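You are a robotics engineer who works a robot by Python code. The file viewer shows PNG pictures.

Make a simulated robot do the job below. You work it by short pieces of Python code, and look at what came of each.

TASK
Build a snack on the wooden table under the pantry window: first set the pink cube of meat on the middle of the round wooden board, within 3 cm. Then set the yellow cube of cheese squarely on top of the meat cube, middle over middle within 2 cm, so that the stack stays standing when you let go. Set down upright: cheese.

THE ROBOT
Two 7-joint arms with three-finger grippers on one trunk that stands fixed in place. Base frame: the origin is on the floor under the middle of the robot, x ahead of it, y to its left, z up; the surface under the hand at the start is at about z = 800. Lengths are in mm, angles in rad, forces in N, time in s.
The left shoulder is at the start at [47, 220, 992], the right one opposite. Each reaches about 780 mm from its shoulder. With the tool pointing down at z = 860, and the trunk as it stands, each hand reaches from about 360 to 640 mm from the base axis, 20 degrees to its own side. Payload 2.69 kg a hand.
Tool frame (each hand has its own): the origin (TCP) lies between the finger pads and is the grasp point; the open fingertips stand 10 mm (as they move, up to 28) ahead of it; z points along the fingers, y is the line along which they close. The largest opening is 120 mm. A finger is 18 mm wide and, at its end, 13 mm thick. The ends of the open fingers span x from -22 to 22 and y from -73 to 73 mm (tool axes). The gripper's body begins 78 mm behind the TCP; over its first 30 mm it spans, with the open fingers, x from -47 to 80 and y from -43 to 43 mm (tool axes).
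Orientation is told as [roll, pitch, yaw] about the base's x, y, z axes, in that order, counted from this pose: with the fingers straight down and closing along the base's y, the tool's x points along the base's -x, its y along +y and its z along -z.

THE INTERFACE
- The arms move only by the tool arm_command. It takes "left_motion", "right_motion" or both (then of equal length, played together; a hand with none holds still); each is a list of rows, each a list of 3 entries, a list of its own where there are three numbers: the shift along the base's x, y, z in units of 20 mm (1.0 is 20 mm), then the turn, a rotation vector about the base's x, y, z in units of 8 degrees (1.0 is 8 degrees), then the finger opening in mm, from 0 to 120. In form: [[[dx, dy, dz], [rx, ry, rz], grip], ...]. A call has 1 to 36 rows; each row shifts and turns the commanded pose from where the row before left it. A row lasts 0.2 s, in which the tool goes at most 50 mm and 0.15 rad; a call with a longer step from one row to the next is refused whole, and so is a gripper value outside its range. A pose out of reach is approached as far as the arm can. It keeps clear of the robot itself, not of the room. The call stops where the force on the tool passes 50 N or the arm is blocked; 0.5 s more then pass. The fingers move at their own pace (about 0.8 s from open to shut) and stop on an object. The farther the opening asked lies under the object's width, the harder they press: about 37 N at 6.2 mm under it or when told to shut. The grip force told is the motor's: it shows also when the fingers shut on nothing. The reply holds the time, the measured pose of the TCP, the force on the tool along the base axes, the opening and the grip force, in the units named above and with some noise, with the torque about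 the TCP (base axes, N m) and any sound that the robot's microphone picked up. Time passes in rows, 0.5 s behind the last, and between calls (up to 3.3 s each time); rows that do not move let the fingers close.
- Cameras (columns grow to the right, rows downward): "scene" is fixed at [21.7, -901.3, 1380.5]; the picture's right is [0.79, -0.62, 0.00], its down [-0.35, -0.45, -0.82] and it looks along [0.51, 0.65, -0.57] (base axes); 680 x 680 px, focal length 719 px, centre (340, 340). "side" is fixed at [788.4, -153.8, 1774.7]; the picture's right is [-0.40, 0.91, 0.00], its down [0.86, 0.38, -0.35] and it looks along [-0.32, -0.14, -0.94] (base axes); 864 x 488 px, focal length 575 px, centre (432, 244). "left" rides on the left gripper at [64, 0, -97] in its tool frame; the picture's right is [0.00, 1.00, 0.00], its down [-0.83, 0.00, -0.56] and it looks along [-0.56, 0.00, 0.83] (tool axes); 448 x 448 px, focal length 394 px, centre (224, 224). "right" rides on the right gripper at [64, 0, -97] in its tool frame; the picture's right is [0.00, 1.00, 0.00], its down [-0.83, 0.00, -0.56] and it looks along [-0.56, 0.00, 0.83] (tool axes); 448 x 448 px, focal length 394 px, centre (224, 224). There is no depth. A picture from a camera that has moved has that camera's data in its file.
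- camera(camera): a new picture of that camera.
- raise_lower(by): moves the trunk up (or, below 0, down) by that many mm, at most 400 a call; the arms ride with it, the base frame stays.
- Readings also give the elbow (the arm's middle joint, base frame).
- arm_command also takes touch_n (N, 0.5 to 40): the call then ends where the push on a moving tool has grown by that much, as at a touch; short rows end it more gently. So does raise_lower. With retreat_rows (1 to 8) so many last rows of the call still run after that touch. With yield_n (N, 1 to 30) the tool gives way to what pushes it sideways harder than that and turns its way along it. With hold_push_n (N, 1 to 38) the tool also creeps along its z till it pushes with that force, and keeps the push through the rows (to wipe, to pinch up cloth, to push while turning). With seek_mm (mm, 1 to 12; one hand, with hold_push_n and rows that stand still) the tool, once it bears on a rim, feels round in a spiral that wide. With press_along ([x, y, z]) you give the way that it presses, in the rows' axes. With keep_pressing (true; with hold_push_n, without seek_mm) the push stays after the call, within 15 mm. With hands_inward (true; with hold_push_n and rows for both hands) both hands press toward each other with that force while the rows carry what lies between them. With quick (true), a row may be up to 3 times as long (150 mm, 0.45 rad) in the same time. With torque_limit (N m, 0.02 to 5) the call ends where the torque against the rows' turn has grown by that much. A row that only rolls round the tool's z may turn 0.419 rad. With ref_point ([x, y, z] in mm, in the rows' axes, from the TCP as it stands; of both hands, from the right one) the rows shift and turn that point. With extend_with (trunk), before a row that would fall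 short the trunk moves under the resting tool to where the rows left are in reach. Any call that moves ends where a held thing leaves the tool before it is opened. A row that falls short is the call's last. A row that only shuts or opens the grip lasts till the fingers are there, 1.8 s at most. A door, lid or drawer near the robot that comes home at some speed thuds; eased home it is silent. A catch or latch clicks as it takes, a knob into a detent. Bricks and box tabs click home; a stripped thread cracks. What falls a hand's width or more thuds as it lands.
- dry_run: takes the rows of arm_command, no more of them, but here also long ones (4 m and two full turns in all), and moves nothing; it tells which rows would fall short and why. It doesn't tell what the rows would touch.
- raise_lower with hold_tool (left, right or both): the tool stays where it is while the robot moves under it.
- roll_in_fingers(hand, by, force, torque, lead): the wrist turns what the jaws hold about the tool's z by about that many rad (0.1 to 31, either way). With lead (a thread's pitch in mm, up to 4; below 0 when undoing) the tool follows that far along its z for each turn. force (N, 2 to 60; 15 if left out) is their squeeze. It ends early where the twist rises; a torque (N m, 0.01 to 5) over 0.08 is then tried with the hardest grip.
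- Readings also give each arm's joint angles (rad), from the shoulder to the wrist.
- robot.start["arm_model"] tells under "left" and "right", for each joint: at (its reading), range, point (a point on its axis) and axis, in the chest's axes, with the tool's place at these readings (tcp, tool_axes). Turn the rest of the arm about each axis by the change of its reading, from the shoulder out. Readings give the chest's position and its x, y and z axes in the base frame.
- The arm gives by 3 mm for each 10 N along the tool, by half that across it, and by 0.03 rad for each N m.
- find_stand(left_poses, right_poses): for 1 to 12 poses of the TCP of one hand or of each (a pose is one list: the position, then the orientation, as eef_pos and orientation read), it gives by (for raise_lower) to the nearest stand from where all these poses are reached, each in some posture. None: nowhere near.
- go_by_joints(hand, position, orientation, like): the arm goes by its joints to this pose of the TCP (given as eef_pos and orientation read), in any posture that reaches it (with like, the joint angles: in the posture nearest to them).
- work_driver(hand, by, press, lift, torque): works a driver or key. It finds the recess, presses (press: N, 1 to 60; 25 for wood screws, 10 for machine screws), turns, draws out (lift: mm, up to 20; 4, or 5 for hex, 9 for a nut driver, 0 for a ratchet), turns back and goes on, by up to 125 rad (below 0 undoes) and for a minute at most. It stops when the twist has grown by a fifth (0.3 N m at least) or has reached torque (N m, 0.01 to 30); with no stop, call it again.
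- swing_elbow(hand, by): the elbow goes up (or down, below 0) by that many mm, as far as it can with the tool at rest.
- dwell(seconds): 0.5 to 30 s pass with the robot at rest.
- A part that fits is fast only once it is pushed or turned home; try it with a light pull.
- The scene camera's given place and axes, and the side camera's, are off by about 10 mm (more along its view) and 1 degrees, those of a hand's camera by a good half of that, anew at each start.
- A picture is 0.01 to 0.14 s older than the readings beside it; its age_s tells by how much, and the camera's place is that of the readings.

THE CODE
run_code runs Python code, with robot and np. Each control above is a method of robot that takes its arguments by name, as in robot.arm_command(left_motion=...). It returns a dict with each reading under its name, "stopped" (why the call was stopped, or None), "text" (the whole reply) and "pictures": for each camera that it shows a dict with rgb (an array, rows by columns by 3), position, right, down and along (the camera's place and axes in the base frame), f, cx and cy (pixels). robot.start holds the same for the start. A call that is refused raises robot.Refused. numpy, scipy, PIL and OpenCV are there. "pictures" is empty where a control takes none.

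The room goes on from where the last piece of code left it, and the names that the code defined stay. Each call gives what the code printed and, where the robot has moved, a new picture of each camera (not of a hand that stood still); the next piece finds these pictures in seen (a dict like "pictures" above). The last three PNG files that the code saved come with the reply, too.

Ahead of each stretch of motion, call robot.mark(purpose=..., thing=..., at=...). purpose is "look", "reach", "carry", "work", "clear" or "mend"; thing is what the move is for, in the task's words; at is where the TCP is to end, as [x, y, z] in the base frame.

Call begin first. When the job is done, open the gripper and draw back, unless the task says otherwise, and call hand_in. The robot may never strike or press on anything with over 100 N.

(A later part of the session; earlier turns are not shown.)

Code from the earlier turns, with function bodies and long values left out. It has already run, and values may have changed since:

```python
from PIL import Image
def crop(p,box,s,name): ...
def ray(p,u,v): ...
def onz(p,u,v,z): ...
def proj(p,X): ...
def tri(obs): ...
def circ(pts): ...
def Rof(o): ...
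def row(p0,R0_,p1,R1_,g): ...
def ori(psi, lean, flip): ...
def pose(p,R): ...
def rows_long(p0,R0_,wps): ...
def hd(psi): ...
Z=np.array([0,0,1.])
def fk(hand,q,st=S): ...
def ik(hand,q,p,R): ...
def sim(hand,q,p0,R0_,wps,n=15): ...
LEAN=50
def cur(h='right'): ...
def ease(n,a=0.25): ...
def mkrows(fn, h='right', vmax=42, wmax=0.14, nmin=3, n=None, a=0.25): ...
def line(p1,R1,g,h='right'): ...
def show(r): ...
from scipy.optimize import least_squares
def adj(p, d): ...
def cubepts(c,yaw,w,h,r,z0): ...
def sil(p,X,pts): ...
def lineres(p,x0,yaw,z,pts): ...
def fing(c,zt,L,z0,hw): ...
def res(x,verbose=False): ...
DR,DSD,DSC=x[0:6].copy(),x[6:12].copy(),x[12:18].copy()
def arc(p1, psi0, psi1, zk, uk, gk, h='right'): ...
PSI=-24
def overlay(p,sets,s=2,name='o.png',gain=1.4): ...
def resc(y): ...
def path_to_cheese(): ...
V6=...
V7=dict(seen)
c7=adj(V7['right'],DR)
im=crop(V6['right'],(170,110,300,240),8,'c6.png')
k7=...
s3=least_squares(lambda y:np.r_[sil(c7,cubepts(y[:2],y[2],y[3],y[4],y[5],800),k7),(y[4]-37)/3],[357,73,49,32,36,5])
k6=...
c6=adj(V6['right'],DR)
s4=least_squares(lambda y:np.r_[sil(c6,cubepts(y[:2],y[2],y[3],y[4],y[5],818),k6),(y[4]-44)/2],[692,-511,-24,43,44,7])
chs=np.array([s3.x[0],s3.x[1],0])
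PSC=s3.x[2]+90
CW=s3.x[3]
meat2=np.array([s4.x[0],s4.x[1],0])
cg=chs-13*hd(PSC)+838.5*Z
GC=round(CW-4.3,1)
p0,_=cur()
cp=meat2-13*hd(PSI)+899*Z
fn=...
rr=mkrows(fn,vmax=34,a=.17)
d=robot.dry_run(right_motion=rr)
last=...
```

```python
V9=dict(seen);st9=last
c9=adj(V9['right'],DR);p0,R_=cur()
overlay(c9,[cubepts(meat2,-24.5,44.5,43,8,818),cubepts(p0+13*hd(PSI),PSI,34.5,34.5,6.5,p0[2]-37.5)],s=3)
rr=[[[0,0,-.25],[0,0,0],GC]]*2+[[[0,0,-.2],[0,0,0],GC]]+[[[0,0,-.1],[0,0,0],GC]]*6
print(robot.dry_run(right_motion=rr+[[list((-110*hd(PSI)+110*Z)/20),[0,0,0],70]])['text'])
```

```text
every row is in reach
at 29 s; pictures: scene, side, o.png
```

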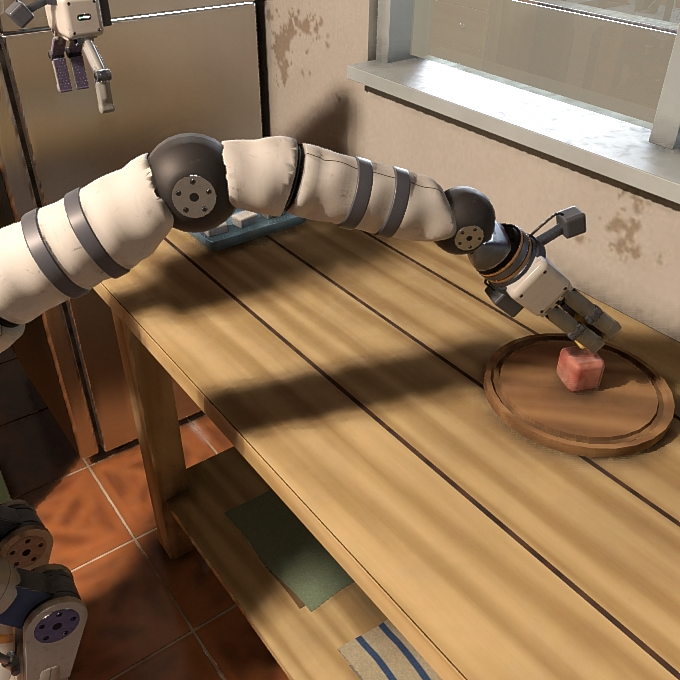

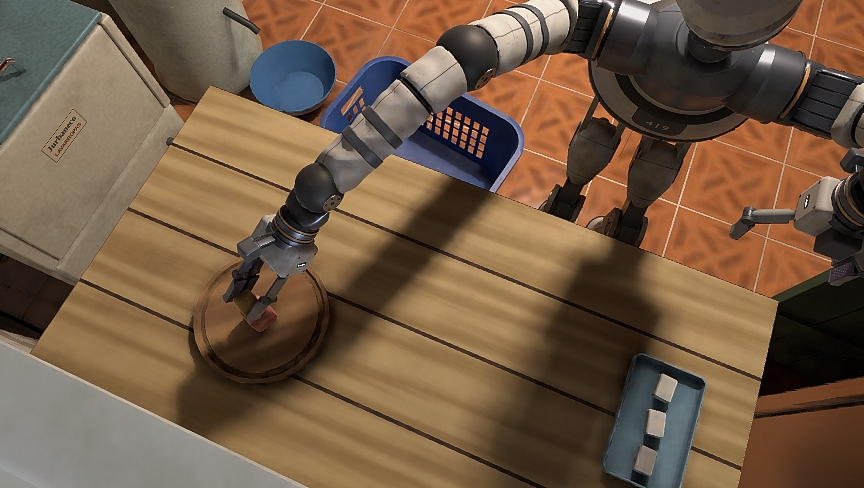

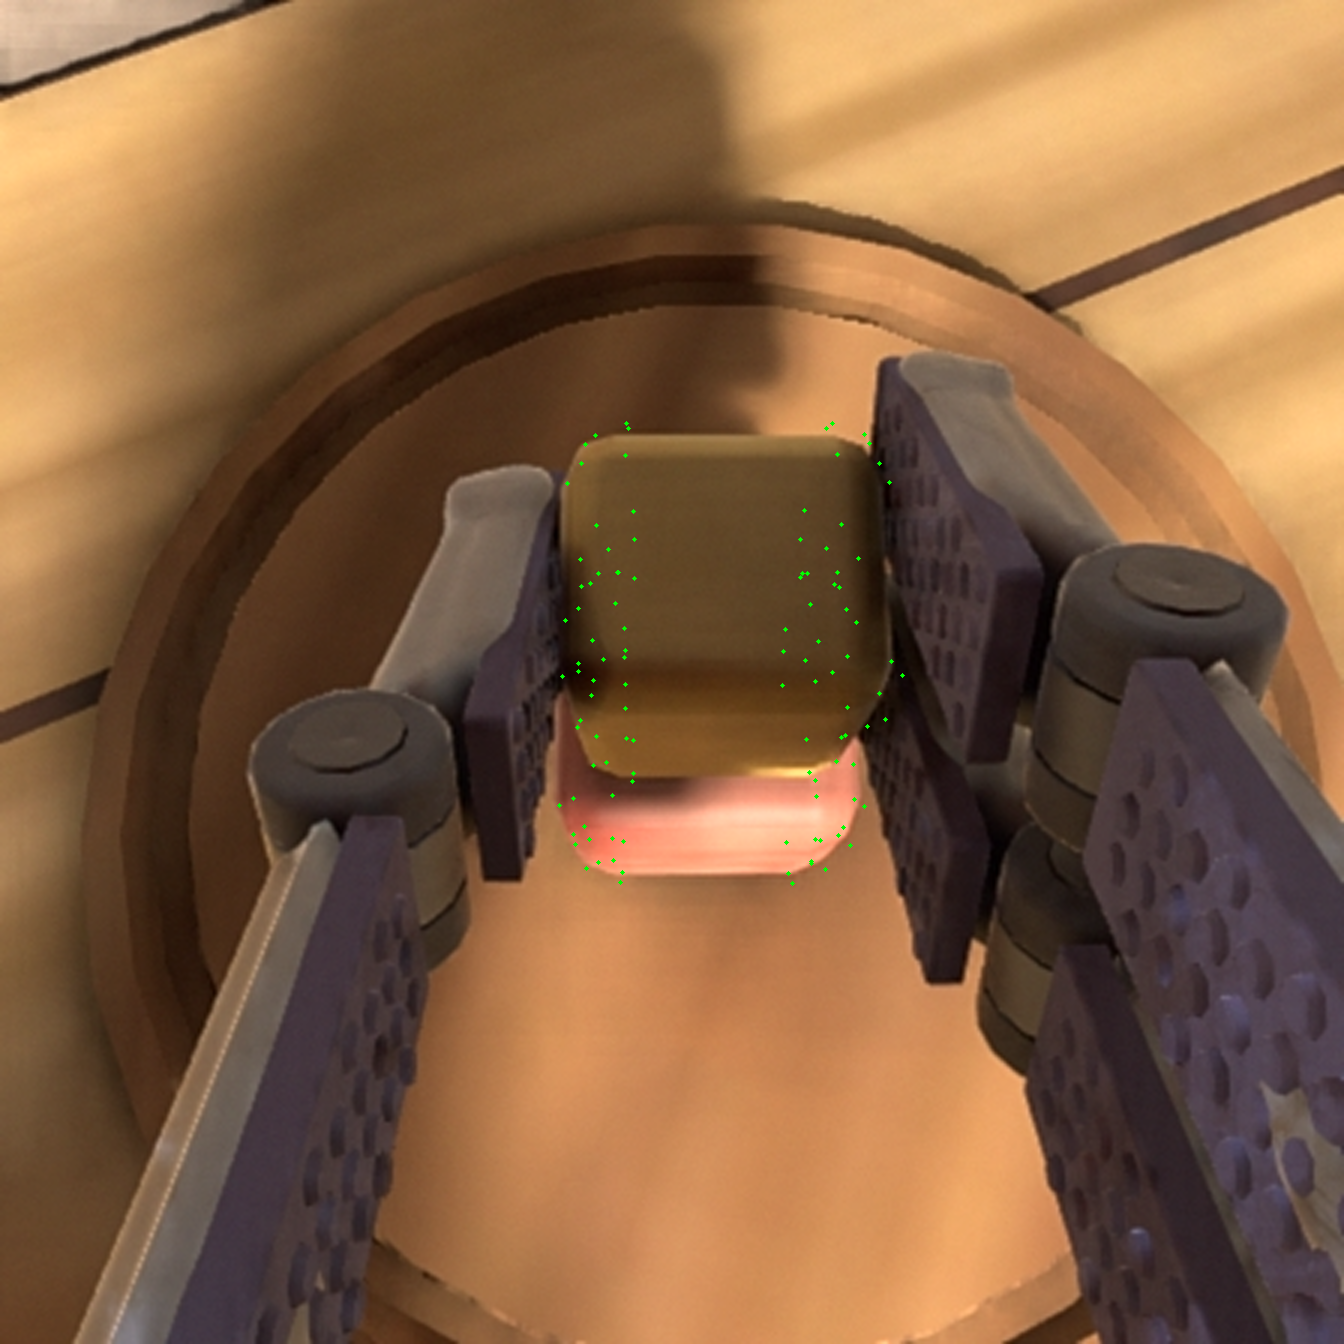

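```python
robot.mark(purpose='carry',thing='yellow cube of cheese',at=list(map(float,cp)))
last=robot.arm_command(right_motion=rr,touch_n=2.5);show(last)
```

```text
stopped stopped in row 7 (right hand): the force on the tool changed by as much as was asked; the commanded pose now lies on the row's line, as far along as the tool got
clock 30.4
right_eef_pos [681.9, -505.5, 900.7]
right_orientation [0.0, 0.874, 2.721]
right_contact_force [-0.7, -0.2, 1.1]
right_width 33.0
right_grasp_force 12.3
right_joint angles [2.532, 0.281, -0.403, 0.895, 0.449, -0.349, 2.862]
right_elbow [297.9, -312.1, 1113.6]
chest position [29.1, -0.8, 999.2]
at 30 s; pictures: scene, right, side
```

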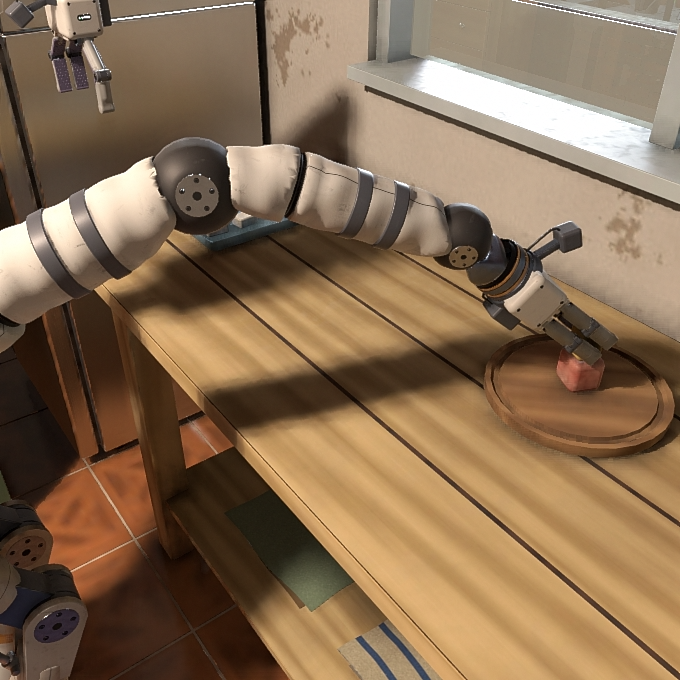

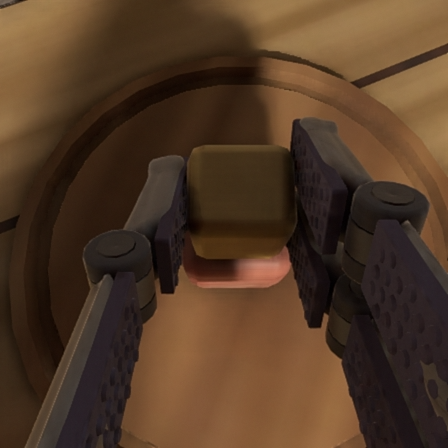

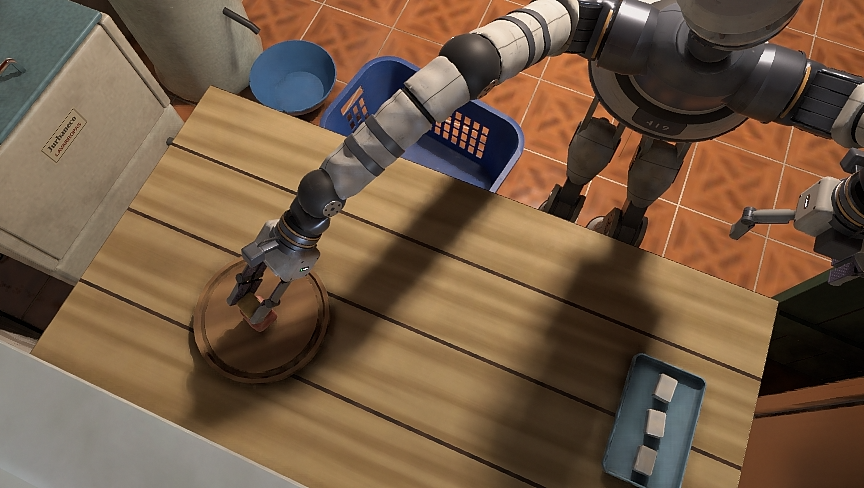

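```python
p0,R_=cur();end=p0-110*hd(PSI)+110*Z
rr=[[[0,0,0],[0,0,0],72]]+mkrows(line(end,R_,72),vmax=30,a=.3)
d=robot.dry_run(right_motion=rr);print(len(rr),d['text'])
if 'every row is in reach' in d['text']:
    robot.mark(purpose='clear',thing='yellow cube of cheese',at=list(map(float,end)))
    last=robot.arm_command(right_motion=rr);print(last['text'])
```

```text
9 every row is in reach
clock: 33.4
left_eef_pos: [369.4, 170.6, 1068.5]
left_orientation: [-0.001, -0.001, 0.0]
left_contact_force: [0.2, 1.2, -0.8]
left_wrist_torque: [-0.01, 0.07, -0.05]
left_width: 120.0
left_grasp_force: 0.2
left_joint angles: [2.8, 0.62, 1.48, 1.541, -0.901, -1.951, 1.025]
left_elbow: [226.2, 365.9, 1172.8]
right_eef_pos: [581.1, -461.0, 1009.8]
right_orientation: [-0.003, 0.878, 2.719]
right_contact_force: [0.1, -0.7, 0.1]
right_wrist_torque: [0.01, 0.01, 0.0]
right_width: 71.7
right_grasp_force: 0.0
right_joint angles: [2.958, -0.066, -0.719, 1.515, 1.105, -0.454, 2.318]
right_elbow: [229.6, -218.9, 1221.0]
right joints allow a turn about the tool's z of: [0.698, -5.236]
trunk travel left (down, up): [-361.0, 77.0]
chest position: [29.8, -0.1, 999.9]
chest axes: [[0.9121, 0.0, -0.41], [0.0, 1.0, 0.0], [0.41, 0.0, 0.9121]]
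stops so far: 1
at 33 s; pictures: scene, right, side
```

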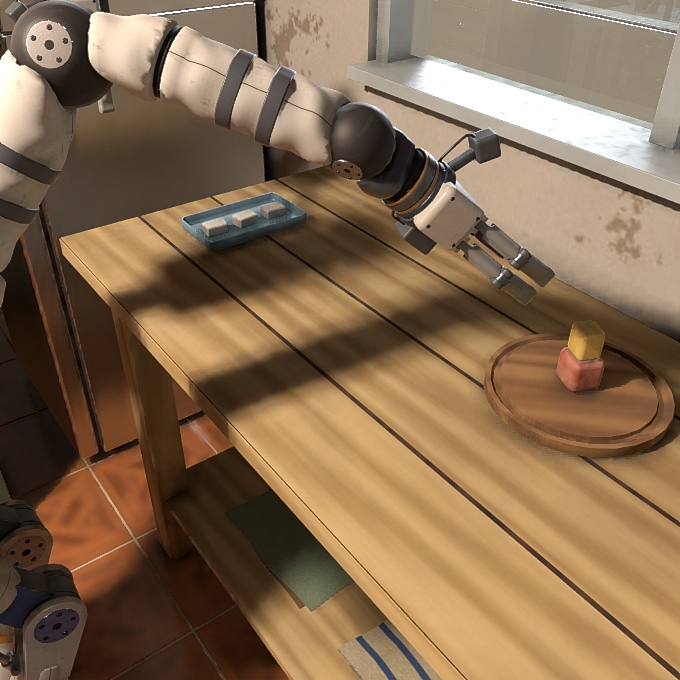

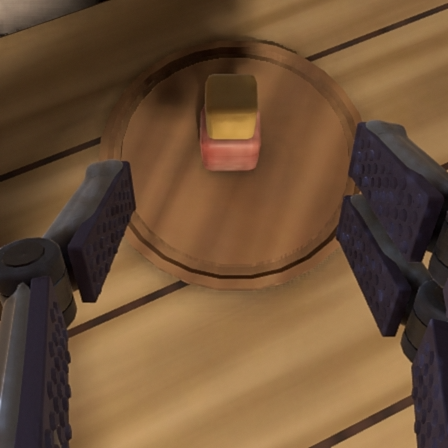

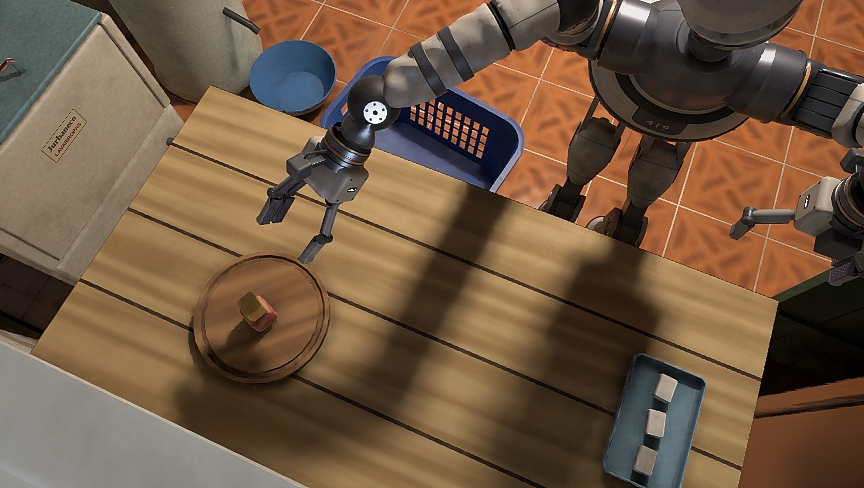

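```python
cF=adj(seen['right'],DR)
b=circ([onz(cF,u,v,818) for u,v in [(240,38),(170,51),(120,95),(100,145),(307,57),(350,100),(186,283),(240,290),(300,277)]])
ct=onz(cF,231.5,94,896)
mf=onz(cF,231,170,823)+21.5*hd(PSI)
print('board',b,'cheese top',ct,'meat',mf)
print('meat-board',np.linalg.norm(mf[:2]-b[0]),'cheese-meat',np.linalg.norm(ct[:2]-mf[:2]))
W=Image.new('RGB',(1500,720));W.paste(crop(seen['right'],(170,60,290,180),6,'f.png'),(0,0));W.paste(crop(seen['scene'],(520,300,640,420),6,'f.png'),(760,0));W.save('f.png')
```

```text
board (array([ 691.968, -515.214]), np.float64(116.0), np.float64(2.5)) cheese top [ 694.932 -511.479  896.   ] meat [ 695.501 -512.848  823.   ]
meat-board 4.252251715380188 cheese-meat 1.4830701285897578
at 33 s; pictures: f.png
```

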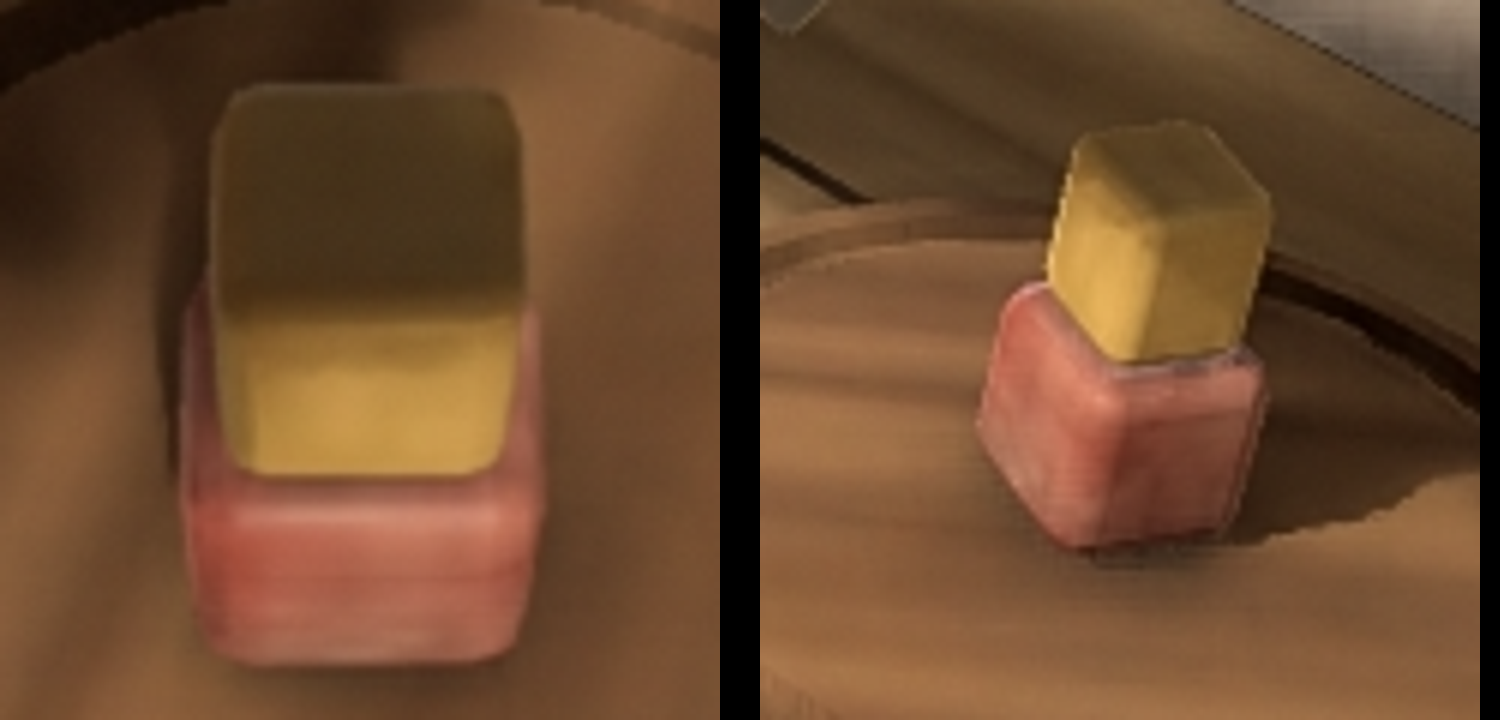

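Request:
hand_in()

```text
Handed in.
```

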